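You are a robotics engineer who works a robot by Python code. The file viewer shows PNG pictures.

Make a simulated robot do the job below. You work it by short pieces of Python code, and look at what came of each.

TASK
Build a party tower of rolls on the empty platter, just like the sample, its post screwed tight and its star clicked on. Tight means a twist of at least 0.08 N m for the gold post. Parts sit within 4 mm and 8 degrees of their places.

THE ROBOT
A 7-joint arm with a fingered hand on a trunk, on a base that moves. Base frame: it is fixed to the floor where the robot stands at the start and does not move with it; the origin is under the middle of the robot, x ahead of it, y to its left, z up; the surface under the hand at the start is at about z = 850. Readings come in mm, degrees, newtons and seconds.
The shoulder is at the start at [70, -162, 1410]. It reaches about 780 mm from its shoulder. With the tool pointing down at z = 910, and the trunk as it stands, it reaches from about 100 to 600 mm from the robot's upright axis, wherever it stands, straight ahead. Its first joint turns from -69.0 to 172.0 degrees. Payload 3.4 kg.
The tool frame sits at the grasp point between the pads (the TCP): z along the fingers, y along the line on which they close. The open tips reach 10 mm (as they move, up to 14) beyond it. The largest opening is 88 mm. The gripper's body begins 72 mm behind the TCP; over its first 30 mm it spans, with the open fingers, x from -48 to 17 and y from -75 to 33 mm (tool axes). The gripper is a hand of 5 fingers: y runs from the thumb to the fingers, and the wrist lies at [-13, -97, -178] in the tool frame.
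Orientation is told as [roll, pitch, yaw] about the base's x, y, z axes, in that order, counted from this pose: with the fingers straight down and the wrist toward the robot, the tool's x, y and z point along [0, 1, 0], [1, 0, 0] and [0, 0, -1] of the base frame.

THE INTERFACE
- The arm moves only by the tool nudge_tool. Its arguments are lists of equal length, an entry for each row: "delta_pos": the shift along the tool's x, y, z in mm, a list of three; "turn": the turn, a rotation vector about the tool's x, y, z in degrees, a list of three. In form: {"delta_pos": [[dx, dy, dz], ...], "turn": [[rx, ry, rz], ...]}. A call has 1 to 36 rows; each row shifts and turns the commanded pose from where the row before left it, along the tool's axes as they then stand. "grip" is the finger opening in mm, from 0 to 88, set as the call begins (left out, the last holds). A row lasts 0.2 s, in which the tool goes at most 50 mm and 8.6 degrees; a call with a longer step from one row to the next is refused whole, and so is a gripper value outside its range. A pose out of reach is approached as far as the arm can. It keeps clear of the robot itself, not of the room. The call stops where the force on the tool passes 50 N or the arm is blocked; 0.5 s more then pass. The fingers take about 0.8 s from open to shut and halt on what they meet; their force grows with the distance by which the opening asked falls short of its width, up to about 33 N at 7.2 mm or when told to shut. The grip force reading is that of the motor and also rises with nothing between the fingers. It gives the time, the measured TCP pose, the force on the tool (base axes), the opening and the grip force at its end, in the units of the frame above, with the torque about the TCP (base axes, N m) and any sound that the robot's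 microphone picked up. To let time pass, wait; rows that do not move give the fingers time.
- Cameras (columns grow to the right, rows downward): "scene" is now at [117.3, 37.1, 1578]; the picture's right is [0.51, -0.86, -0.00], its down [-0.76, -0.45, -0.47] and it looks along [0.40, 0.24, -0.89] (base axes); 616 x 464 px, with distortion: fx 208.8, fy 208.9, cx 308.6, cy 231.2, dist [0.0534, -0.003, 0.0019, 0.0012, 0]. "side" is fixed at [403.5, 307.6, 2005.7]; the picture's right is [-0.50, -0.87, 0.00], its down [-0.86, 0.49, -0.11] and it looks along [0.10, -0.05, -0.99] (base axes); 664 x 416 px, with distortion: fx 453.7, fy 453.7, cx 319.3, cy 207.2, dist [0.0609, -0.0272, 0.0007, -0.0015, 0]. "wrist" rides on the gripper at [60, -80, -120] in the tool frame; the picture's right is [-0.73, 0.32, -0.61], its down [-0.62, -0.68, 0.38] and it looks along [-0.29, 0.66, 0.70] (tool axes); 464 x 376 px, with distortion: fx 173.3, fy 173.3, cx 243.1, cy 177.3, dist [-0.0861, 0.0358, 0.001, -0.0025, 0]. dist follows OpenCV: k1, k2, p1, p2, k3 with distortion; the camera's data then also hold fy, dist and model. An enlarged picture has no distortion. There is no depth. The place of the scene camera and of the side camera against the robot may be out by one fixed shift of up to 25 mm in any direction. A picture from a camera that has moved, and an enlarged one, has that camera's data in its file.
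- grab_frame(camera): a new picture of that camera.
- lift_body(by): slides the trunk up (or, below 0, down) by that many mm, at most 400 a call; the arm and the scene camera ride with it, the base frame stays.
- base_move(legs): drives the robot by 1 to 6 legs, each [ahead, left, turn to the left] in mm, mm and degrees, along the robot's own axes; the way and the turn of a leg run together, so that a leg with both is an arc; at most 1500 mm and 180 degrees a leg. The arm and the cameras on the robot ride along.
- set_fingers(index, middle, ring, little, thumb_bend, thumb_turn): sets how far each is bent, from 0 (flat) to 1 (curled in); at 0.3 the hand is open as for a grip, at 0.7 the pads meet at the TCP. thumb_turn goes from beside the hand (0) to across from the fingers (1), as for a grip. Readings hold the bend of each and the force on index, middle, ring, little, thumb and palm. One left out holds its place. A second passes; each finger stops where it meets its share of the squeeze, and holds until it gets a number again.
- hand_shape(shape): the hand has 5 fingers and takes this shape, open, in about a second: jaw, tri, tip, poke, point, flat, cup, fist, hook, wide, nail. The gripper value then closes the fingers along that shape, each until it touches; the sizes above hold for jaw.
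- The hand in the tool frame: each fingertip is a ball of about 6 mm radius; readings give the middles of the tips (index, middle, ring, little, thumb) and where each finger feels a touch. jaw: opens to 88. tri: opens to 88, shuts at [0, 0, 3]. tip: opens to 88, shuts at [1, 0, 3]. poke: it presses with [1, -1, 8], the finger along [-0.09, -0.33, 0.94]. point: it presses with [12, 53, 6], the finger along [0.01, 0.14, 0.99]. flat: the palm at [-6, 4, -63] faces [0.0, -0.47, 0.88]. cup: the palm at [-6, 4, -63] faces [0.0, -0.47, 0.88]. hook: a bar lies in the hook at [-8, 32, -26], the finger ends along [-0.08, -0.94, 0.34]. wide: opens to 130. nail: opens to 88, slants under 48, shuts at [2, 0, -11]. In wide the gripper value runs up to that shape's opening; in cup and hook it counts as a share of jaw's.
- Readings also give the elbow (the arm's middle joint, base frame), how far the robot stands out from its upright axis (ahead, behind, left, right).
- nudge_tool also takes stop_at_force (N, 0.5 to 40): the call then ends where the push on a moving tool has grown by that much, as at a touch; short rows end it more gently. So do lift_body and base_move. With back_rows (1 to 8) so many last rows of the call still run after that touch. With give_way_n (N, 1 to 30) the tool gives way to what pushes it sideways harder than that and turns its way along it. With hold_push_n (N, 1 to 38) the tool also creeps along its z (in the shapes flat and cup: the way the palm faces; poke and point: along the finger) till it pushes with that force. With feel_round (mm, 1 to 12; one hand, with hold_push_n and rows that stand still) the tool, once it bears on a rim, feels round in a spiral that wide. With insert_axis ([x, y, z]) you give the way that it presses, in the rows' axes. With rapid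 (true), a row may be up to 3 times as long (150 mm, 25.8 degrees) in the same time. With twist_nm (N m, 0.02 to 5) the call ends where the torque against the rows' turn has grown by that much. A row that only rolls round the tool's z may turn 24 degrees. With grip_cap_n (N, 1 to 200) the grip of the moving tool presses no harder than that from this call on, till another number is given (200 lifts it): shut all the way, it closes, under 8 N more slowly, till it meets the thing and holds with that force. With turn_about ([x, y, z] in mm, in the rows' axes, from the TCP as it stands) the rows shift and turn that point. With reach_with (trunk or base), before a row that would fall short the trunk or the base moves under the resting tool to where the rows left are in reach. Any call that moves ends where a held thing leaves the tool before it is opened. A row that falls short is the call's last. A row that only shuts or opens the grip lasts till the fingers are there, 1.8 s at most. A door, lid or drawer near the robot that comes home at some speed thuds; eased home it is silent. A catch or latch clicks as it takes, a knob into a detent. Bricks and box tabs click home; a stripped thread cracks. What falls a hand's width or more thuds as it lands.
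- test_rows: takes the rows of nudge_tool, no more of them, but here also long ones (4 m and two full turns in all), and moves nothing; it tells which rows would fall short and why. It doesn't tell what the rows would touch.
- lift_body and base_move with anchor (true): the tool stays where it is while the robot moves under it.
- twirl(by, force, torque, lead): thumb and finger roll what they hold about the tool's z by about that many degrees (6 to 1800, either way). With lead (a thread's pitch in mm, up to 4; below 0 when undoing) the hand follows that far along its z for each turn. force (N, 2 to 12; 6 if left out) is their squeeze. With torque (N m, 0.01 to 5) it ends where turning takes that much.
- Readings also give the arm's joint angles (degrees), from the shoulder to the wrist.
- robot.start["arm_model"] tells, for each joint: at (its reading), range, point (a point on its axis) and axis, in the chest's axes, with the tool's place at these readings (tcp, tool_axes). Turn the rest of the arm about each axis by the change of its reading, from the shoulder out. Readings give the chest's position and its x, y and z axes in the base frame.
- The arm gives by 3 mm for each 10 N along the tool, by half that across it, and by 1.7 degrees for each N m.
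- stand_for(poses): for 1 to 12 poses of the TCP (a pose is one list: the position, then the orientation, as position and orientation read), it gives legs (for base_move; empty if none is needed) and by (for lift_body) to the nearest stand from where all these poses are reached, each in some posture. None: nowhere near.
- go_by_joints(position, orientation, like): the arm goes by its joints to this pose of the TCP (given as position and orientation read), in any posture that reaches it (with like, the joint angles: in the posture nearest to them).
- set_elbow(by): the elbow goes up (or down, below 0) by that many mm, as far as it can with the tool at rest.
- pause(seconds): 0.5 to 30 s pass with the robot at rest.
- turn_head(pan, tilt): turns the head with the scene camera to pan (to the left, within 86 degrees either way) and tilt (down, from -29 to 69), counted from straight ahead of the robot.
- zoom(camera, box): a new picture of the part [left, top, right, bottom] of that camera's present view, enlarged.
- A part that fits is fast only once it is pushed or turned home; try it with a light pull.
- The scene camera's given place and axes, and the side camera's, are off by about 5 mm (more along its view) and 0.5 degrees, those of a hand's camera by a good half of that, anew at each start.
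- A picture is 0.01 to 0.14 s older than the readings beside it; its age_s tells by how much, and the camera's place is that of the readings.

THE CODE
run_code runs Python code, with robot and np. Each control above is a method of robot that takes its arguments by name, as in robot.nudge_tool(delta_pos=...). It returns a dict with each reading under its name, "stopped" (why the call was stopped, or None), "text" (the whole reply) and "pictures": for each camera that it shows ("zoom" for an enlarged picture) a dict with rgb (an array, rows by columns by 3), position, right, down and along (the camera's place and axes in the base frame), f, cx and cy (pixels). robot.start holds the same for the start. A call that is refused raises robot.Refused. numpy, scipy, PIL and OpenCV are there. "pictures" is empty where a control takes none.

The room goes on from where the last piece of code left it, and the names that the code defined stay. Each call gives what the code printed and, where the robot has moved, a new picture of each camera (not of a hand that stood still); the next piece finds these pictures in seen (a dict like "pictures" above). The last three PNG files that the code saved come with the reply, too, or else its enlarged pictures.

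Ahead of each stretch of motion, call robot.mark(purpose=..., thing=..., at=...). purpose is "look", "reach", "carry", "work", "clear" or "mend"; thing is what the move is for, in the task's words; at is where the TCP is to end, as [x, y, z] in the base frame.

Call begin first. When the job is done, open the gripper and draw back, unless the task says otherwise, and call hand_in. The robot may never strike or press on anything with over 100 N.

Request:
begin()

```text
The code runs in /workdir/runs/start0.
clock: 0.0
position: [487.4, -128.1, 1024.2]
orientation: [0.2, 0.0, 0.0]
contact_force: [0.4, 0.2, -0.8]
torque: [0.01, 0.0, 0.0]
finger_gap: 87.5
gripper_force: 0.0
shape: jaw
bend: [0.3, 0.3, 0.3, 0.3, 0.3, 0.97]
finger forces: [0.0, 0.0, 0.1, 0.0, 0.1, 0.0]
fingertips: [[4.9, 48.8, 1.5], [-8.9, 50.2, 2.5], [-23.3, 50.6, -0.2], [-35.7, 48.7, -15.9], [-0.4, -50.2, 1.5]]
joint angles: [12.8, 17.7, -21.5, 108.3, 6.3, -79.3, 25.8]
elbow: [162.8, -248.2, 1127.3]
trunk travel left (down, up): [-896.0, 43.0]
robot x, y, heading: [-1.8, 1.5, -0.1]
stands out: [551.0, 261.0, 261.0, 313.0]
chest position: [0.1, -1.9, 1410.6]
chest axes: [[1.0, 0.0, -0.0004], [0.0, 1.0, 0.0013], [0.0004, -0.0013, 1.0]]
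head pan, tilt: [30.4, 62.3]
at 0 s; pictures: scene, wrist, side
```

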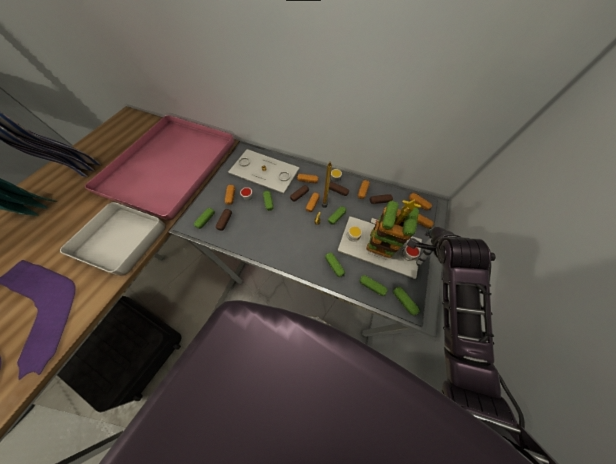

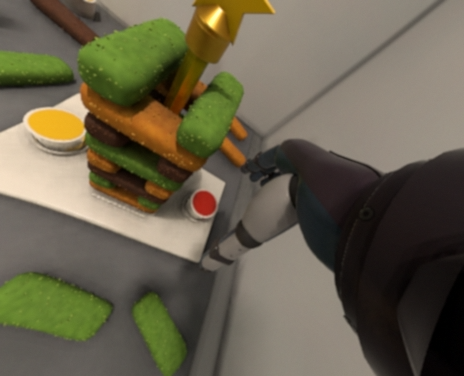

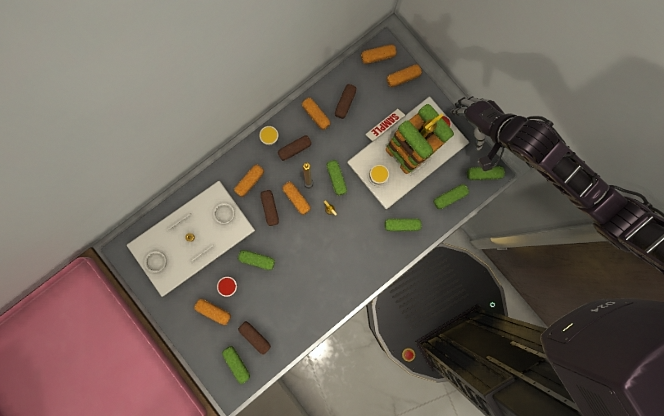

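```python
import numpy as np, cv2
from PIL import Image
print(robot.start.keys())
print({k:v for k,v in robot.start.items() if k not in ('pictures','text')})
for c,p in robot.start['pictures'].items():
    print(c,{k:v for k,v in p.items() if k!='rgb'})
z1=robot.zoom(camera='scene',box=[335,185,445,285])
z2=robot.zoom(camera='side',box=[340,85,480,215])
z3=robot.zoom(camera='side',box=[120,170,270,305])
for z in (z1,z2,z3):
    p=z['pictures']['zoom']; print(p['rgb'].shape,{k:v for k,v in p.items() if k!='rgb'})
print(z1['text'])
```

```text
dict_keys(['stopped', 'text', 'clock', 'position', 'orientation', 'contact_force', 'torque', 'finger_gap', 'gripper_force', 'shape', 'bend', 'finger forces', 'fingertips', 'joint angles', 'elbow', 'trunk travel left (down, up)', 'robot x, y, heading', 'stands out', 'chest position', 'chest axes', 'head pan, tilt', 'pictures', 'arm_model'])
{'stopped': None, 'clock': 0.0, 'position': [487.4, -128.1, 1024.2], 'orientation': [0.2, 0.0, 0.0], 'contact_force': [0.4, 0.2, -0.8], 'torque': [0.01, 0.0, 0.0], 'finger_gap': 87.5, 'gripper_force': 0.0, 'shape': 'jaw', 'bend': [0.3, 0.3, 0.3, 0.3, 0.3, 0.97], 'finger forces': [0.0, 0.0, 0.1, 0.0, 0.1, 0.0], 'fingertips': [[4.9, 48.8, 1.5], [-8.9, 50.2, 2.5], [-23.3, 50.6, -0.2], [-35.7, 48.7, -15.9], [-0.4, -50.2, 1.5]], 'joint angles': [12.8, 17.7, -21.5, 108.3, 6.3, -79.3, 25.8], 'elbow': [162.8, -248.2, 1127.3], 'trunk travel left (down, up)': [-896.0, 43.0], 'robot x, y, heading': [-1.8, 1.5, -0.1], 'stands out': [551.0, 261.0, 261.0, 313.0], 'chest position': [0.1, -1.9, 1410.6], 'chest axes': [[1.0, 0.0, -0.0004], [0.0, 1.0, 0.0013], [0.0004, -0.0013, 1.0]], 'head pan, tilt': [30.4, 62.3], 'arm_model': {'at': [12.84, 17.74, -21.53, 108.29, 6.32, -79.32, 25.79], 'range': [[-66.0, 170.0], [-23.0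, 147.0], [-147.0, 147.0], [2.0, 144.0], [-164.0, 164.0], [-81.0, 81.0], [-172.0, 172.0]], 'point': [[69.5, -93.3, 0.1], [69.5, -159.9, 0.2], [89.1, -188.2, -85.8], [161.6, -244.4, -283.7], [244.0, -213.8, -275.9], [389.2, -137.8, -207.7], [422.3, -137.9, -251.6]], 'axis': [[0.0, -1.0, 0.0013], [-0.9749, -0.0003, -0.2227], [0.2121, -0.3059, -0.9282], [0.2947, -0.8855, 0.3591], [0.8181, 0.428, 0.384], [0.3473, -0.9, 0.2633], [0.602, -0.0013, -0.7985]], 'slides': [False, False, False, False, False, False, False], 'tcp': [486.2, -125.5, -385.5], 'tool_axes': [[0.0001, 1.0, -0.0015], [1.0, -0.0001, 0.0003], [0.0003, -0.0015, -1.0]]}}
scene {'position': array([ 117.3,   37.1, 1578. ]), 'right': array([ 0.5061, -0.8625, -0.0013]), 'down': array([-0.7637, -0.4474, -0.4654]), 'along': array([ 0.4008,  0.2365, -0.8851]), 'f': 208.8, 'cx': 308.6, 'cy': 231.2, 'fy': 208.9, 'dist': array([ 0.0534, -0.003 ,  0.0019,  0.0012,  0.    ]), 'model': 'radial', 'age_s': 0.053}
wrist {'position': array([ 407.4,  -67.6, 1143.6]), 'right': array([ 0.3228, -0.7274,  0.6054]), 'down': array([-0.6815, -0.6226, -0.3847]), 'along': array([ 0.6568, -0.2884, -0.6967]), 'f': 173.3, 'cx': 243.1, 'cy': 177.3, 'fy': 173.3, 'dist': array([-0.0861,  0.0358,  0.001 , -0.0025,  0.    ]), 'model': 'radial', 'age_s': 0.054}
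side {'position': array([ 403.5,  307.6, 2005.7]), 'right': array([-0.4968, -0.8679,  0.    ]), 'down': array([-0.8626,  0.4938, -0.1101]), 'along': array([ 0.0955, -0.0547, -0.9939]), 'f': 453.7, 'cx': 319.3, 'cy': 207.2, 'fy': 453.7, 'dist': array([ 0.0609, -0.0272,  0.0007, -0.0015,  0.    ]), 'model': 'radial', 'age_s': 0.041}
(462, 616, 3) {'position': array([ 117.3,   37.1, 1578. ]), 'right': array([ 0.5061, -0.8625, -0.0013]), 'down': array([-0.7637, -0.4474, -0.4654]), 'along': array([ 0.4008,  0.2365, -0.8851]), 'f': 969.5, 'cx': -62.3, 'cy': 213.9, 'age_s': 0.053}
(415, 664, 3) {'position': array([ 403.5,  307.6, 2005.7]), 'right': array([-0.4968, -0.8679,  0.    ]), 'down': array([-0.8626,  0.4938, -0.1101]), 'along': array([ 0.0955, -0.0547, -0.9939]), 'f': 1453.1, 'cx': 42.9, 'cy': 389.8, 'age_s': 0.041}
(415, 664, 3) {'position': array([ 403.5,  307.6, 2005.7]), 'right': array([-0.4968, -0.8679,  0.    ]), 'down': array([-0.8626,  0.4938, -0.1101]), 'along': array([ 0.0955, -0.0547, -0.9939]), 'f': 1399.4, 'cx': 711.1, 'cy': 114.6, 'age_s': 0.041}
4.64 times; it has an f, cx and cy of its own
at 0 s; pictures: 002_zoom.png, 003_zoom.png, 004_zoom.png
```

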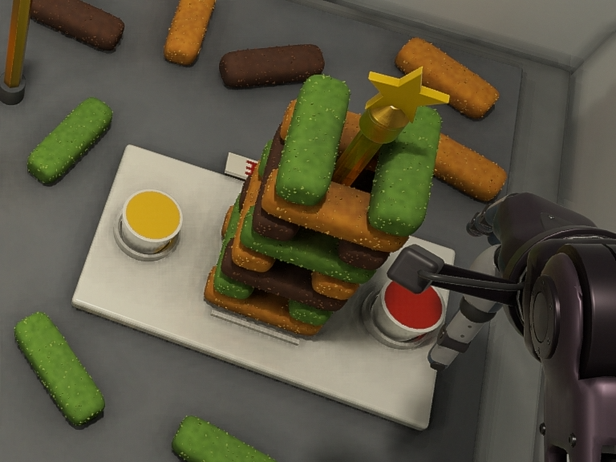

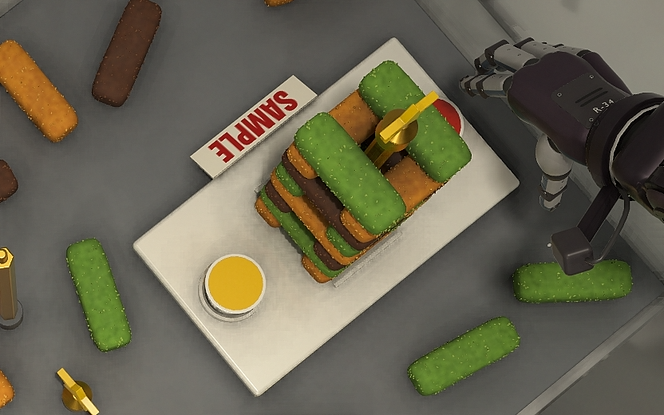

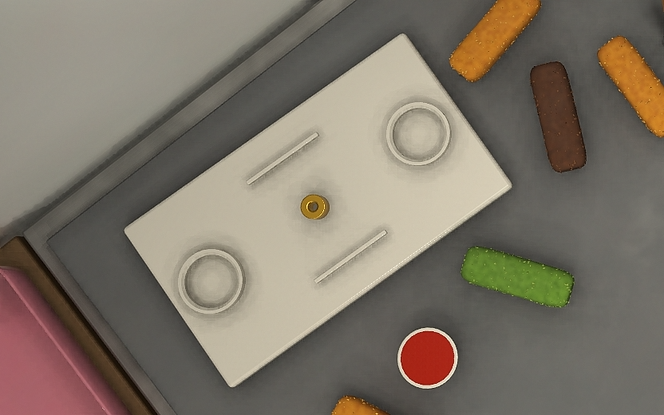

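```python
def Z(cam,box,name=None,scale=1):
    z=robot.zoom(camera=cam,box=box); p=z['pictures']['zoom']
    if name:
        im=Image.fromarray(p['rgb'])
        if scale!=1: im=im.resize((int(im.width*scale),int(im.height*scale)),Image.LANCZOS)
        im.save(name)
    return p
a=Z('scene',[358,190,438,265],'a.png',2)
b=Z('wrist',[55,0,285,230],'b.png',2)
c=Z('side',[372,95,462,185],'c.png',2)
```

```text
at 0 s; pictures: a.png, b.png, c.png
```

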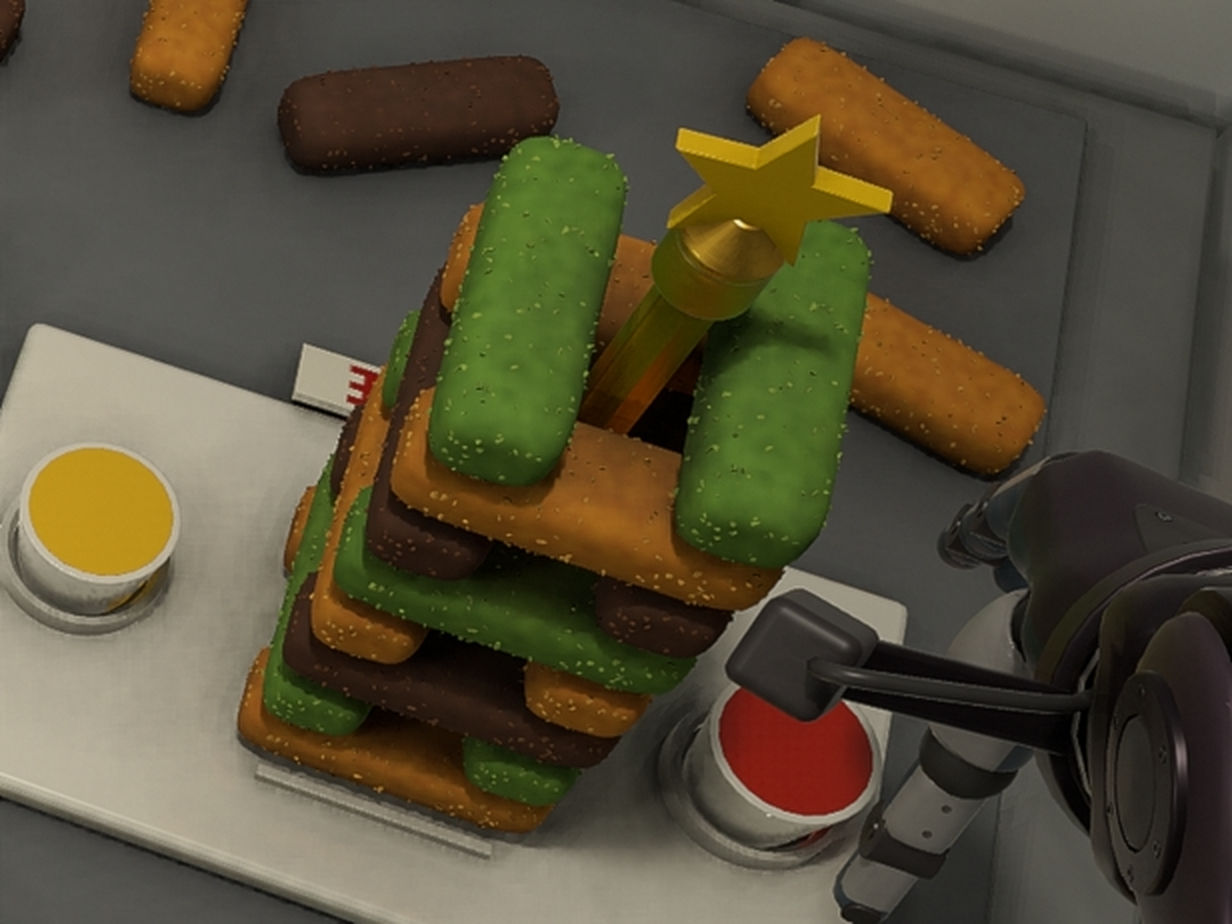

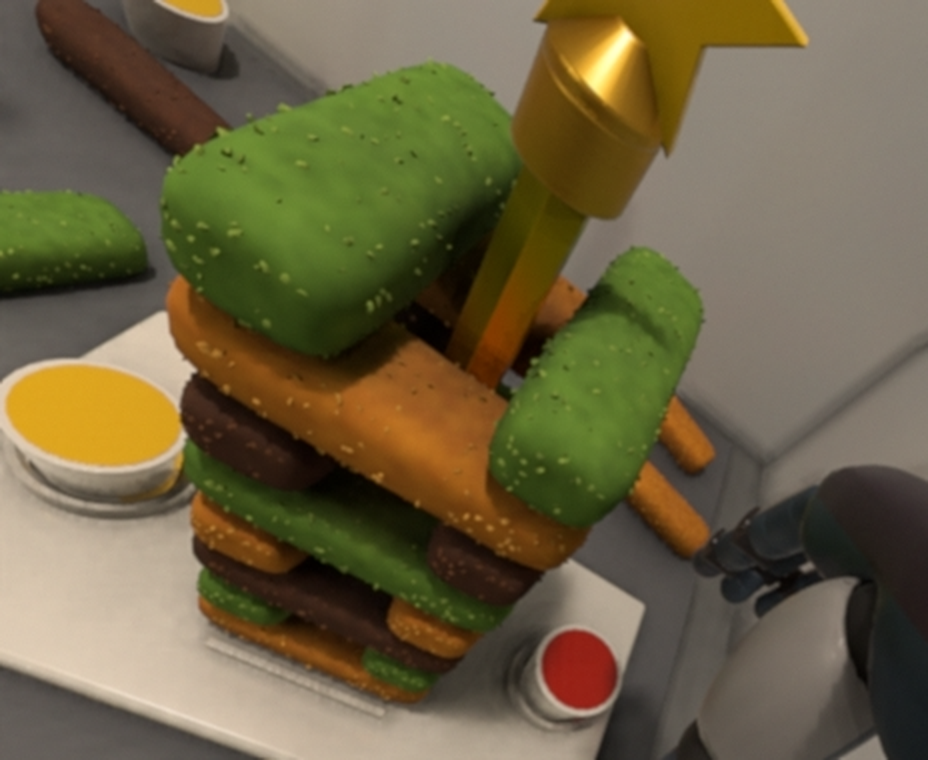

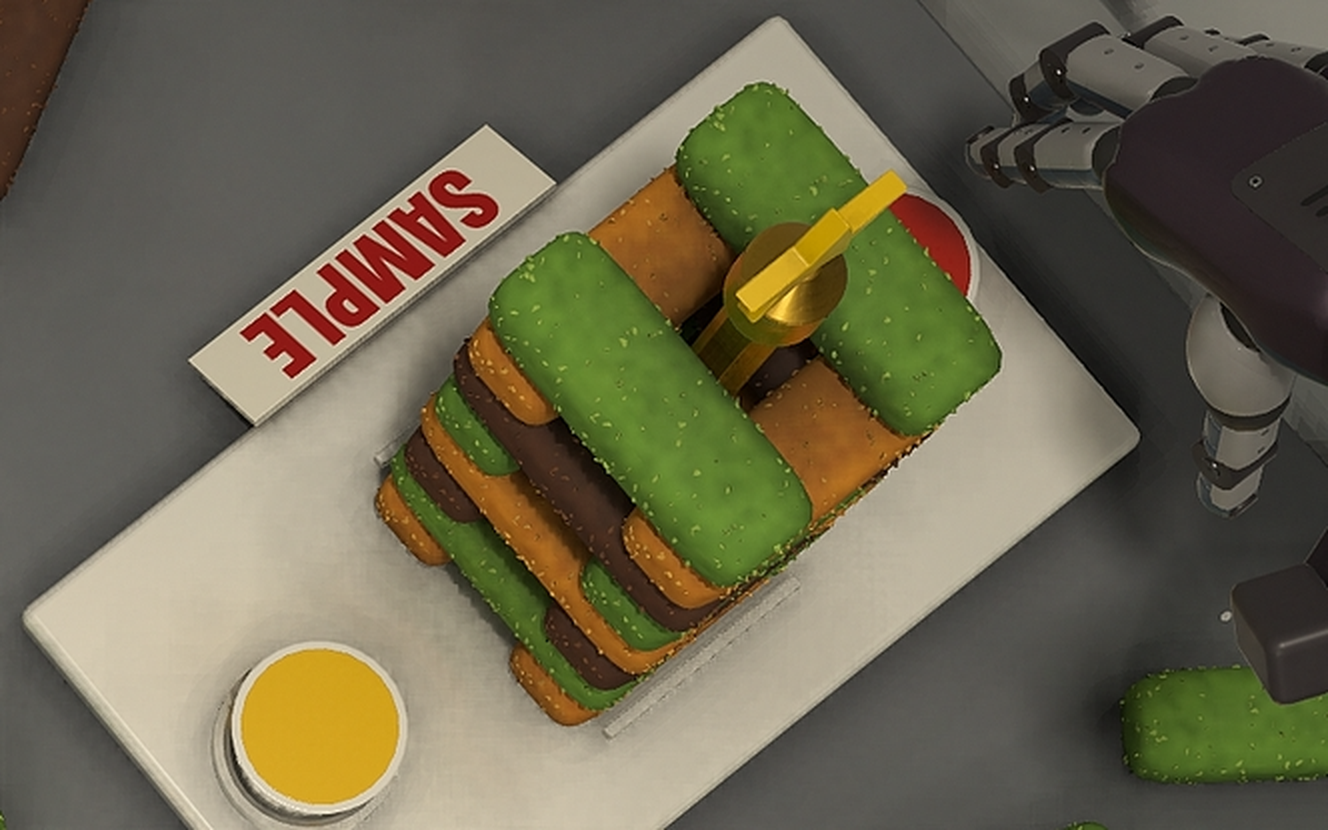

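```python
d=Z('scene',[285,155,365,230],'a.png',2)
e=Z('side',[260,150,360,225],'b.png',2)
f=Z('scene',[222,140,312,210],'c.png',2)
```

```text
at 0 s; pictures: a.png, b.png, c.png
```

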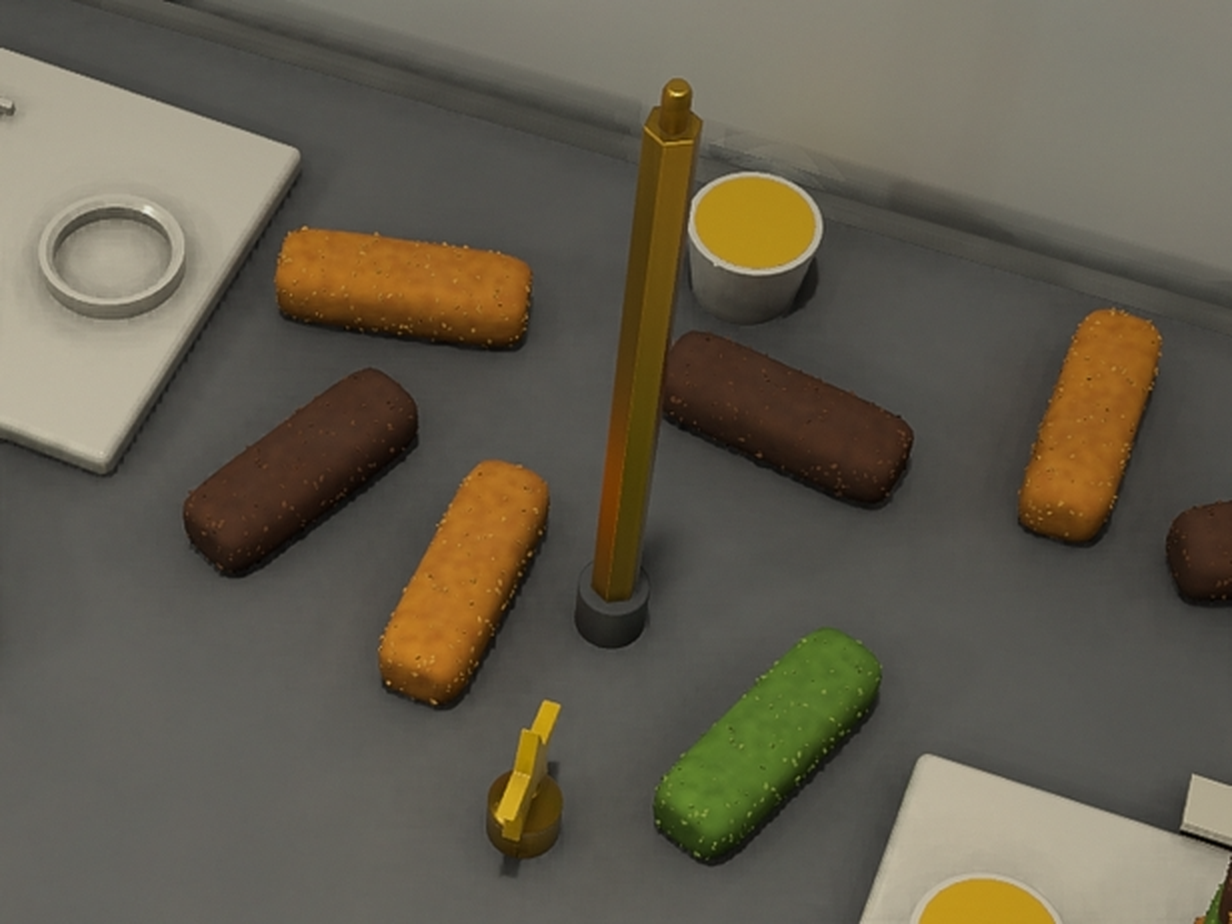

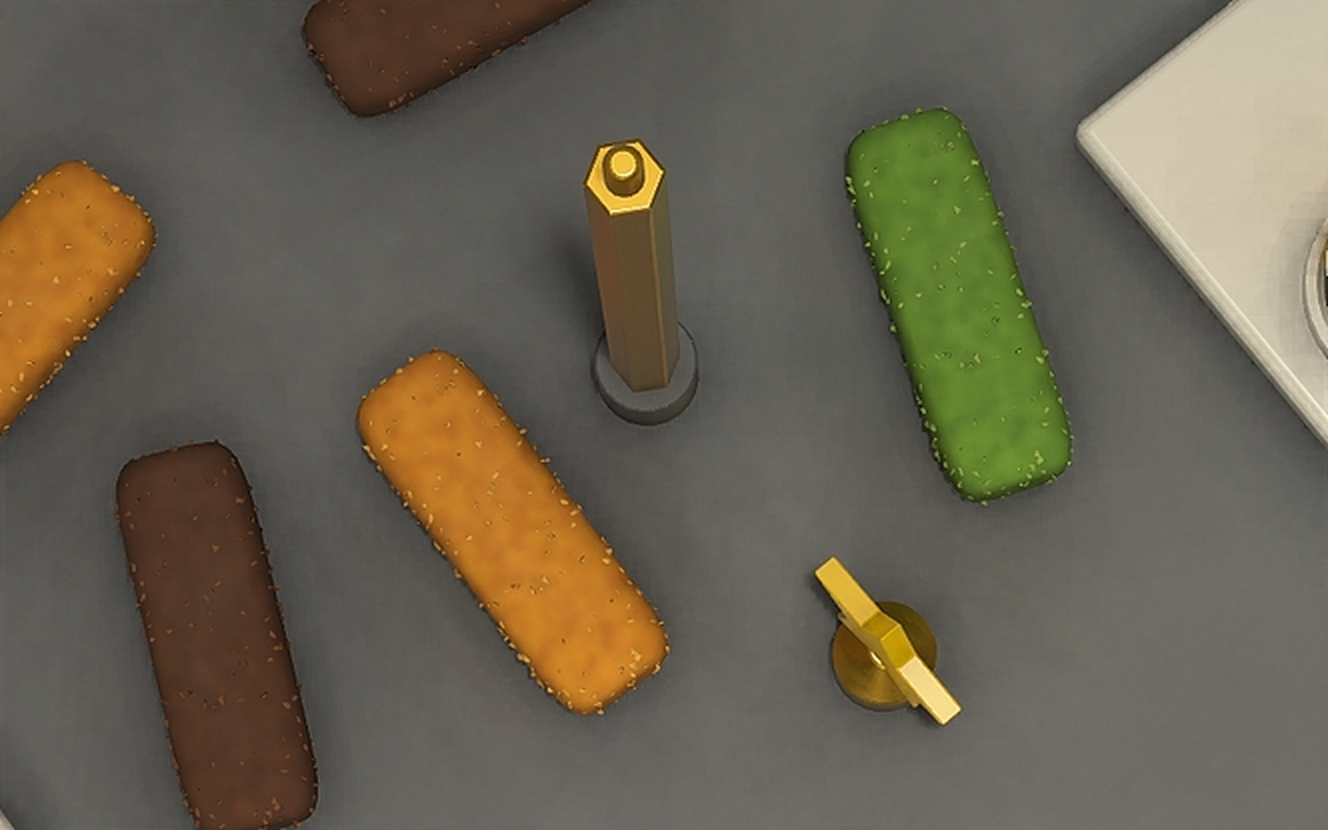

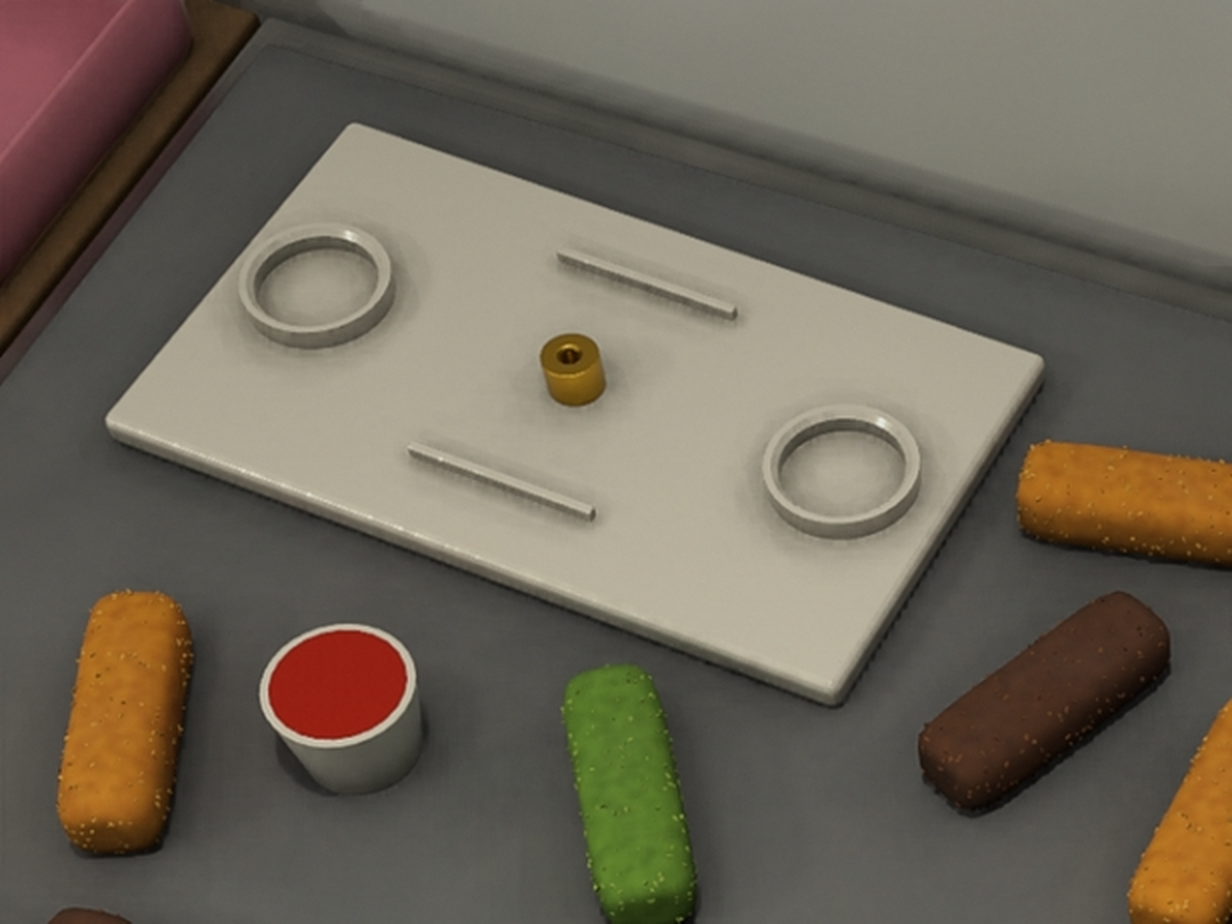

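```python
import numpy as np, cv2, pickle, time
from scipy.spatial.transform import Rotation as Rot
from scipy.optimize import least_squares
np.set_printoptions(precision=2,suppress=True,linewidth=160)
def camR(p):
    R=np.array([p['right'],p['down'],p['along']],float)
    U,_,Vt=np.linalg.svd(R); return U@Vt   # world->cam
def Kof(p): return np.array([[p['f'],0,p['cx']],[0,p.get('fy',p['f']),p['cy']],[0,0,1.]])
def dist(p): return np.array(p['dist'],float) if 'dist' in p and p['dist'] is not None else np.zeros(5)
def proj(p,X):
    X=np.atleast_2d(np.array(X,float)); Xc=(X-p['position'])@camR(p).T
    x=Xc[:,0]/Xc[:,2]; y=Xc[:,1]/Xc[:,2]; k1,k2,p1,p2,k3=dist(p); r2=x*x+y*y
    s=1+k1*r2+k2*r2*r2+k3*r2**3
    xd=x*s+2*p1*x*y+p2*(r2+2*x*x); yd=y*s+p1*(r2+2*y*y)+2*p2*x*y
    K=Kof(p); return np.c_[K[0,0]*xd+K[0,2],K[1,1]*yd+K[1,2]]
def ray(p,uv):
    uv=np.array(uv,float).reshape(-1,1,2)
    n=cv2.undistortPoints(uv,Kof(p),dist(p)).reshape(-1,2)
    d=np.c_[n,np.ones(len(n))]@camR(p); return d/np.linalg.norm(d,axis=1,keepdims=True)
def onz(p,uv,z):
    d=ray(p,uv); t=(z-p['position'][2])/d[:,2]; return (p['position']+d*t[:,None]).squeeze()
def tri(obs):
    A=np.zeros((3,3)); b=np.zeros(3); L=[]
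    for p,uv in obs:
        d=ray(p,uv)[0]; M=np.eye(3)-np.outer(d,d); A+=M; b+=M@p['position']; L.append((M,p['position']))
    X=np.linalg.solve(A,b); return X,[round(float(np.linalg.norm(M@(X-o))),2) for M,o in L]
S0=robot.start['pictures']
zs1=z1['pictures']['zoom']; zs2=z2['pictures']['zoom']; zs3=z3['pictures']['zoom']
h=lambda u,v:((u-.5)/2,(v-.5)/2)
print('socket',tri([(f,h(570,355)),(zs3,(313,206.5))]))
print('ringL',tri([(f,h(315,279)),(zs3,(210,281))]))
print('ringR',tri([(f,h(842,464)),(zs3,(418,133))]))
for n,s_,t_ in [('c far-left',(354,123),(124,231)),('c far-right',(1045,360),(404,33)),('c near-right',(836,694),(512,185)),('c near-left',(105,420),(232,387))]:
    print(n,tri([(f,h(*s_)),(zs3,t_)]))
print('post top',tri([(d,h(677,85)),(e,h(623,163))]))
print('post shoulder',tri([(d,h(674,125)),(e,h(624,177))]))
print('holder top',tri([(d,h(613,588)),(e,h(646,364))]))
print('star top',tri([(d,h(528,732)),(e,h(881,629))]))
print('sample star top',tri([(a,h(819,119)),(c,h(843,222))]))
print('sample yellow',tri([(a,h(99,510)),(c,h(320,724))]),tri([(a,h(99,510)),(b,h(92,413))]),tri([(c,h(320,724)),(b,h(92,413))]))
print('sample red',tri([(a,h(793,748)),(b,h(579,669))]))
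print('red cup',tri([(f,h(338,685)),(zs3,(427.5,357.5))]))
for n,uv in dict(o1=(379,54),o2=(404,75),o3=(316,113),o4=(249,180),o5=(296,197),o6=(212,312),g1=(337,177),g2=(403,225),g3=(451,196),g4=(486,173),g5=(256,260),g6=(235,365),b1=(346,101),b2=(294,147),b3=(269,207),b4=(254,337),tl=(232,413),tr=(516,179),fr=(388,28),fl=(98,247)).items():
    print(n,onz(S0['side'],uv,860))
```

```text
socket (array([605.79, 557.69, 886.89]), [1.29, 1.29])
ringL (array([595.02, 658.81, 880.36]), [0.81, 0.81])
ringR (array([617.66, 457.75, 878.48]), [1.48, 1.48])
c far-left (array([666.87, 701.86, 873.62]), [1.83, 1.83])
c far-right (array([697.87, 429.17, 869.74]), [1.9, 1.9])
c near-right (array([544.52, 413.19, 866.39]), [1.52, 1.52])
c near-left (array([512.82, 684.74, 873.6 ]), [0.5, 0.5])
post top (array([ 581.27,  235.15, 1094.23]), [2.29, 2.29])
post shoulder (array([ 581.69,  235.05, 1080.16]), [2.48, 2.48])
holder top (array([580.72, 236.72, 874.56]), [2.2, 2.2])
star top (array([498.27, 223.62, 908.89]), [1.68, 1.68])
sample star top (array([ 524.02,  -26.95, 1144.07]), [3.62, 3.62])
sample yellow (array([509.65,  73.89, 897.64]), [2.08, 2.08]) (array([505.89,  71.59, 905.32]), [0.49, 0.49]) (array([508.6 ,  75.79, 897.63]), [0.05, 0.05])
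sample red (array([ 544.42, -129.82,  891.28]), [0.88, 0.88])
red cup (array([455.2 , 534.77, 890.95]), [0.74, 0.74])
o1 [786.52 -92.27 860.  ]
o2 [ 705.02 -119.95  860.  ]
o3 [731.26 129.74 860.  ]
o4 [663.37 365.52 860.  ]
o5 [565.76 283.05 860.  ]
o6 [419.63 602.28 860.  ]
g1 [558.59 166.6  860.  ]
g2 [369.34  83.49 860.  ]
g3 [372.4  -59.84 860.  ]
g4 [ 378.84 -167.39  860.  ]
g5 [476.94 447.97 860.  ]
g6 [281.13 612.79 860.  ]
b1 [720.26  46.14 860.  ]
b2 [681.35 223.56 860.  ]
b3 [577.48 355.07 860.  ]
b4 [315.66 541.77 860.  ]
tl [188.13 670.57 860.  ]
tr [ 328.28 -224.29  860.  ]
fr [ 835.65 -148.55  860.  ]
fl [700.09 769.87 860.  ]
at 0 s; pictures: none, as the robot has not moved
```

```python
g1_=Z('scene',[20,200,460,464],'a.png',2)
g2_=Z('side',[280,180,664,416],'b.png',2)
g3_=Z('side',[440,80,580,200],'c.png',2)
print(proj(S0['side'],[[0,0,0],[0,0,200],[0,0,300],[0,0,850],[0,0,1410],[70,-162,1410]]))
```

```text
[[427.36 303.69]
 [439.58 308.95]
 [446.8  312.05]
 [509.72 339.15]
 [701.93 422.09]
 [776.28 304.42]]
at 0 s; pictures: a.png, b.png, c.png
```

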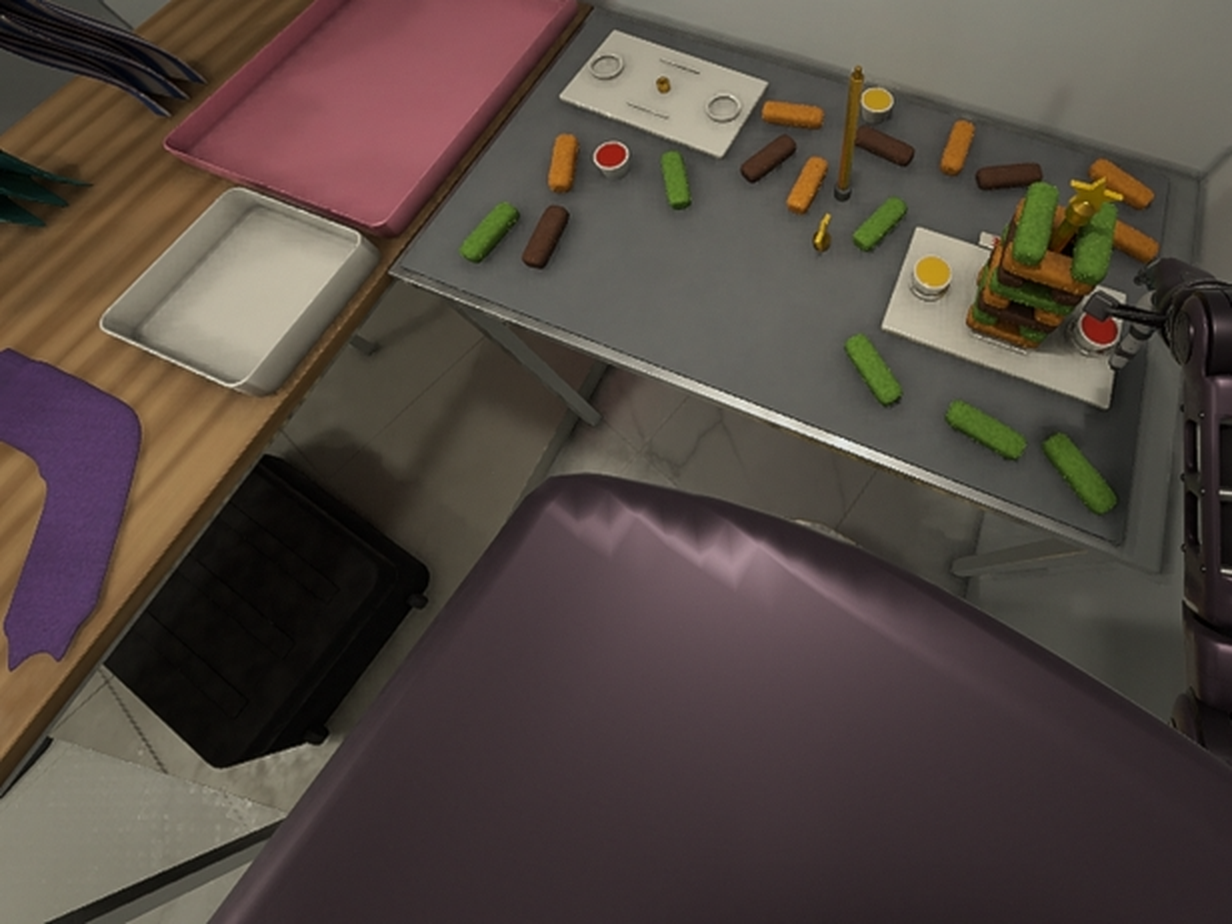

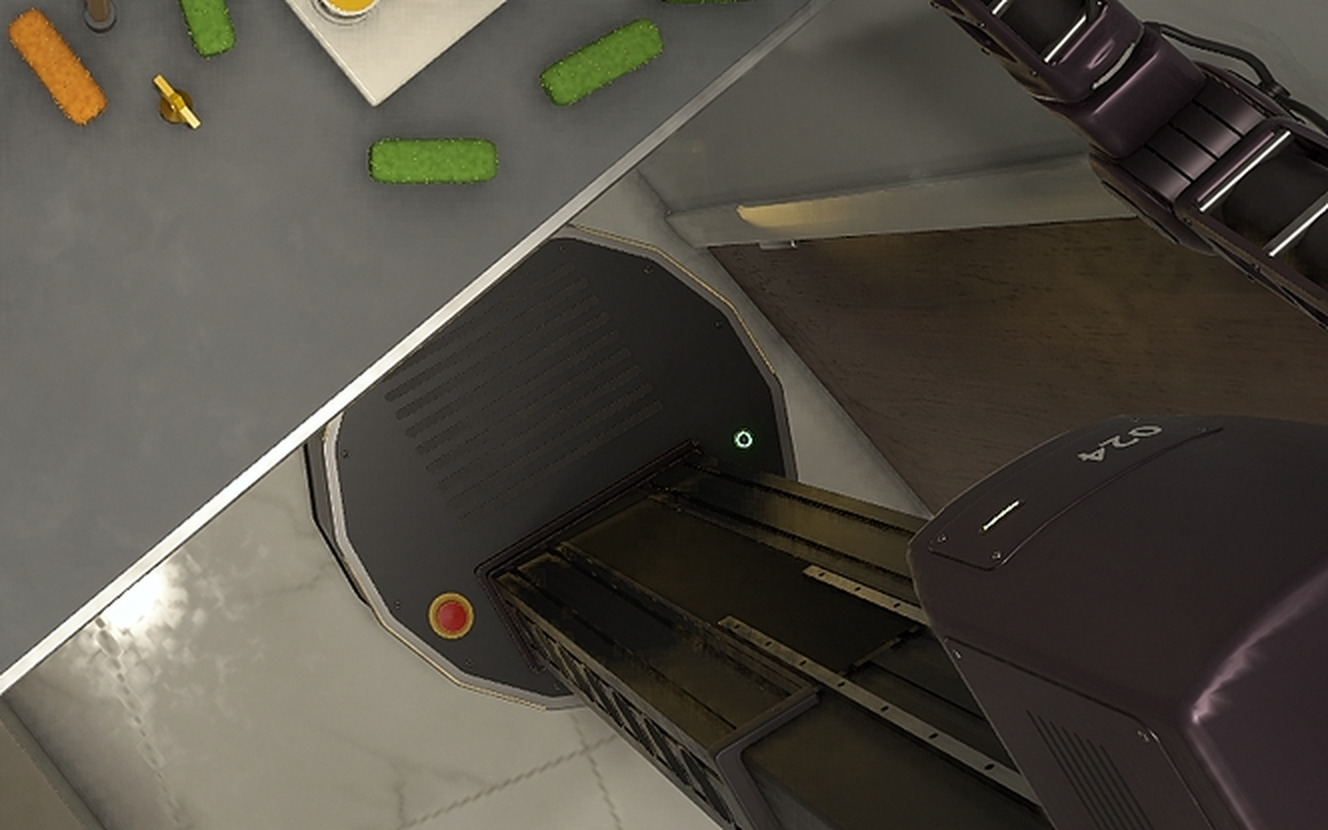

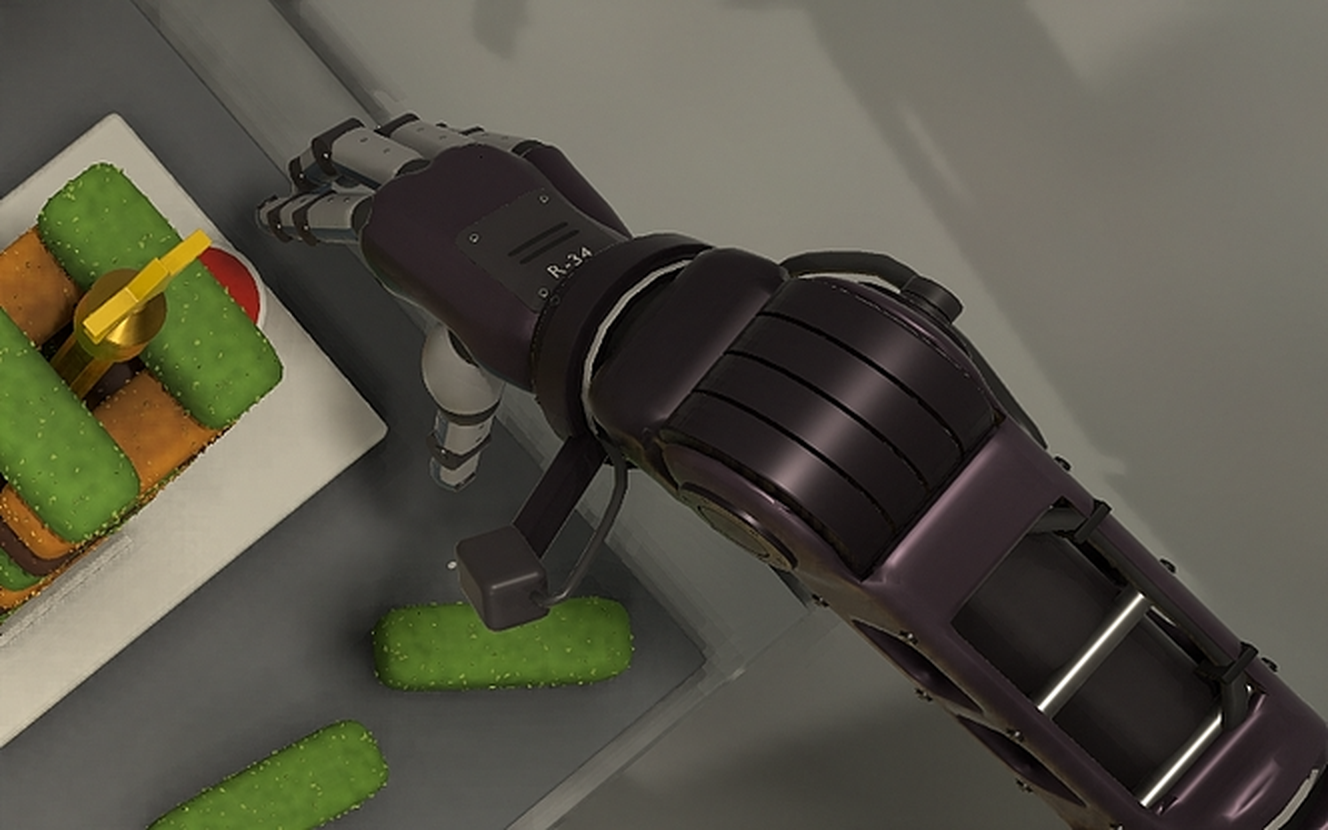

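```python
from PIL import ImageDraw
R0=np.array([[0,1,0],[1,0,0],[0,0,-1.]]).T   # columns: tool x,y,z in base
def Rof(o): return Rot.from_euler('xyz',o,degrees=True).as_matrix()@R0
def oof(R): return Rot.from_matrix(R@R0.T).as_euler('xyz',degrees=True)
st=robot.start
tips=np.array(st['position'])+np.array(st['fingertips'])@Rof(st['orientation']).T
print(tips)
def draw(p,pts,name,scale=2,lines=(),r=3):
    im=Image.fromarray(p['rgb']).resize((int(p['rgb'].shape[1]*scale),int(p['rgb'].shape[0]*scale)),Image.LANCZOS); D=ImageDraw.Draw(im)
    if len(pts):
        for u,v in proj(p,pts):
            u=(u+.5)*scale-.5;v=(v+.5)*scale-.5; D.ellipse([u-r,v-r,u+r,v+r],outline=(0,255,255))
    for L in lines:
        q=(proj(p,L)+.5)*scale-.5; D.line([tuple(x) for x in q],fill=(255,0,255))
    im.save(name)
pts=np.vstack([tips,S0['wrist']['position']])
ha=Z('side',[442,90,512,175]); draw(ha,pts,'a.png')
hb=Z('scene',[400,215,460,270]); draw(hb,pts,'b.png')
hc=Z('wrist',[190,140,310,280]); draw(hc,tips,'c.png')
print('legs',onz(g1_,[h(593,418),h(958,570),h(368,347)],0))
print('suitcase',onz(g1_,[h(420,602),h(316,738)],20),onz(g1_,[h(428,570),h(275,457),h(220,767),h(105,665)],230))
print('table',onz(g1_,[h(390,270),h(1170,570),h(1203,175),h(590,8)],852))
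print('desk',onz(g1_,[h(380,275),h(0,775)],850))
print('wall right floor',onz(g2_,[h(705,248),h(925,515)],0))
print('column',onz(g2_,[h(497,575),h(690,460),h(545,670)],260))
```

```text
[[ 536.2  -123.19 1022.72]
 [ 537.6  -136.99 1021.67]
 [ 538.   -151.4  1024.32]
 [ 536.1  -163.86 1039.98]
 [ 437.2  -128.49 1022.7 ]]
legs [[ 203.6   692.6     0.  ]
 [ 352.23 -254.15    0.  ]
 [  47.05 1341.53    0.  ]]
suitcase [[-314.36  754.05   20.  ]
 [-597.55  753.61   20.  ]] [[-208.35  685.42  230.  ]
 [-216.61 1127.54  230.  ]
 [-613.1   767.35  230.  ]
 [-624.37 1082.21  230.  ]]
table [[ 175.69  697.06  852.  ]
 [ 338.62 -289.89  852.  ]
 [ 878.07 -195.53  852.  ]
 [ 706.68  791.5   852.  ]]
desk [[ 163.83  704.56  850.  ]
 [-384.83  603.16  850.  ]]
wall right floor [[  83.3  -323.54    0.  ]
 [-327.2  -384.63    0.  ]]
column [[ -58.99  133.67  260.  ]
 [ -59.03 -107.84  260.  ]
 [-167.76  140.31  260.  ]]
at 0 s; pictures: a.png, b.png, c.png
```

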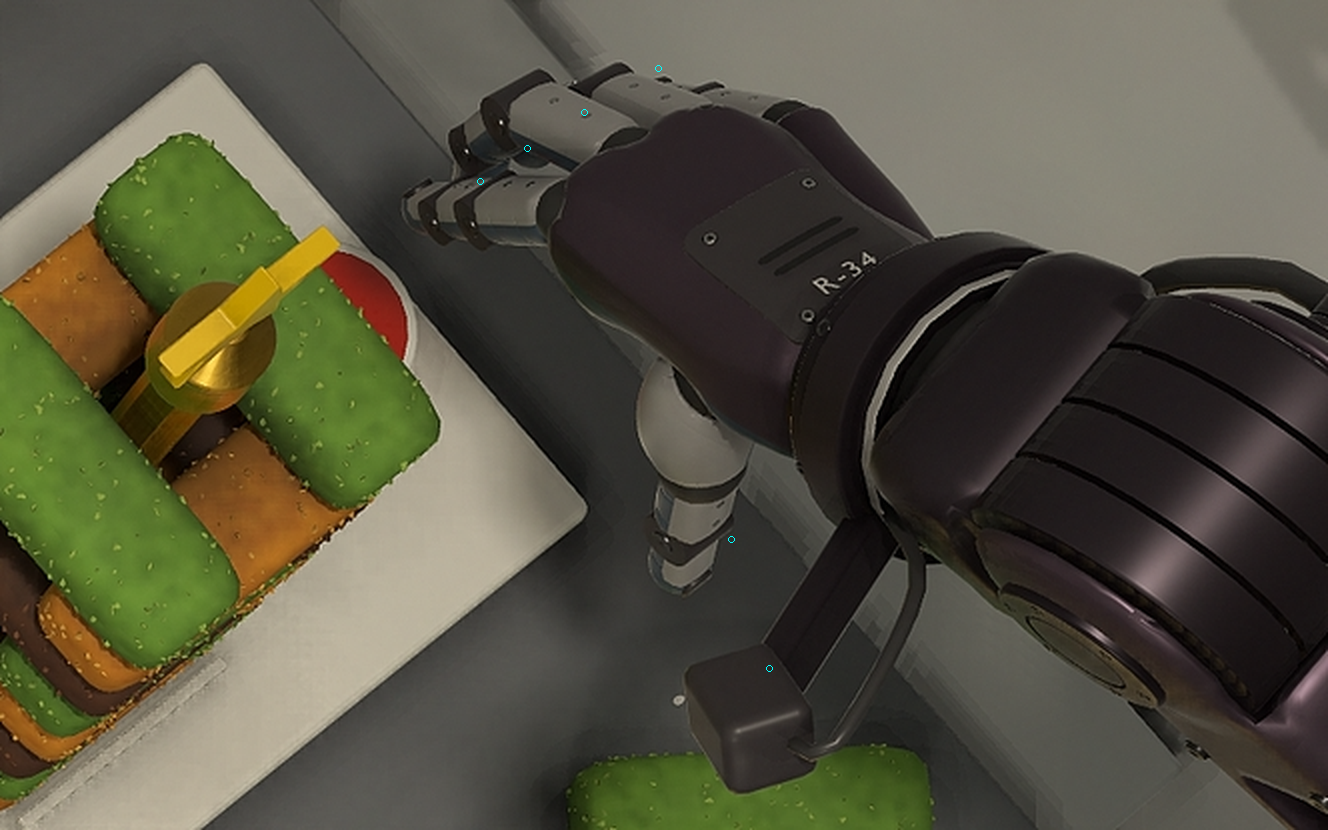

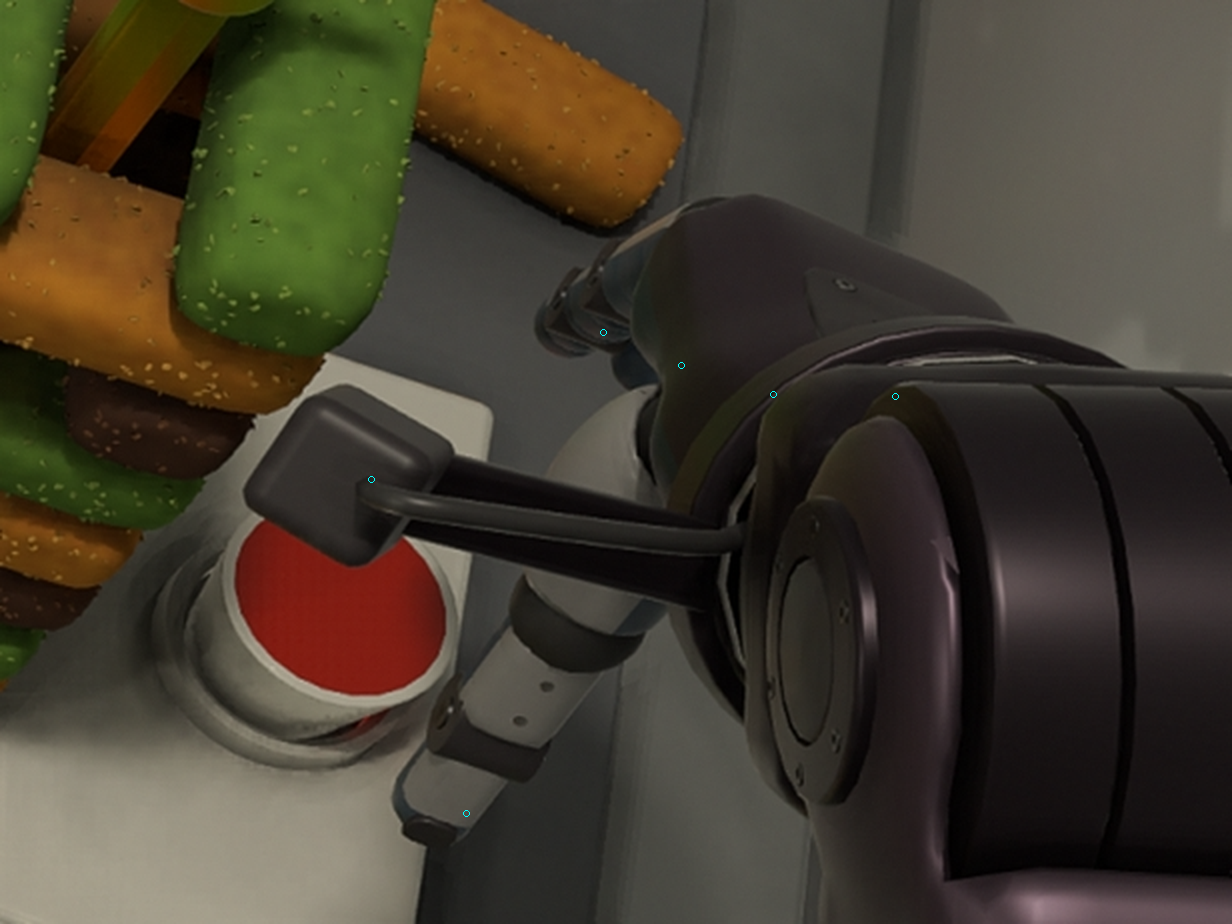

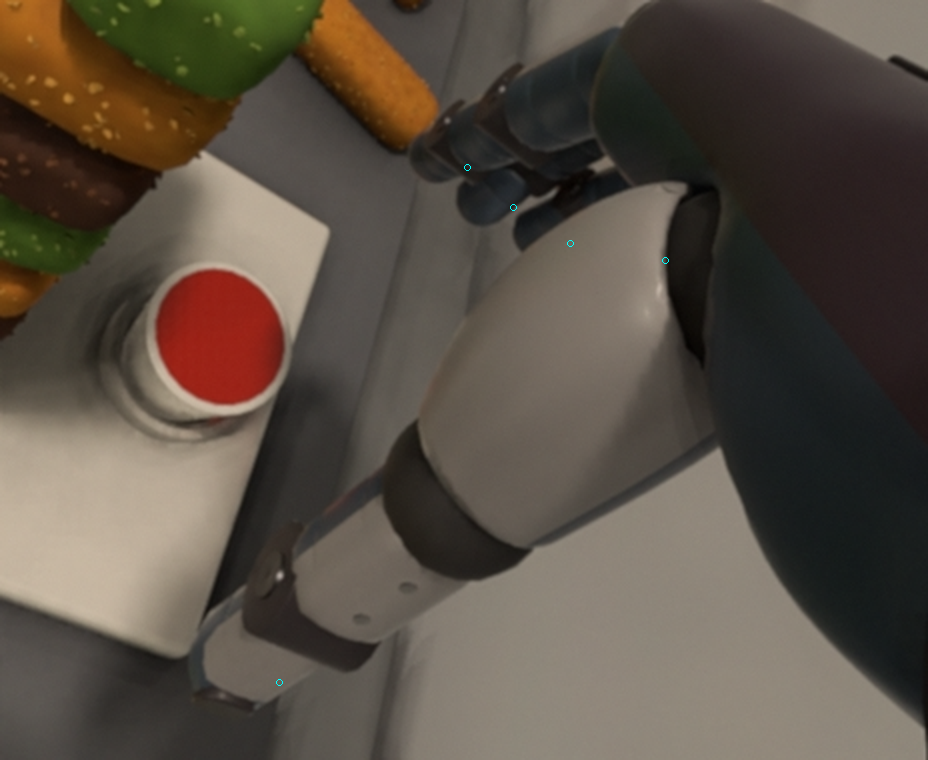

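```python
pa=Z('side',[122,176,260,300],'a.png',2)
pb=Z('side',[342,92,475,214],'b.png',2)
pc=Z('scene',[332,205,432,282],'c.png',2)
```

```text
at 0 s; pictures: a.png, b.png, c.png
```

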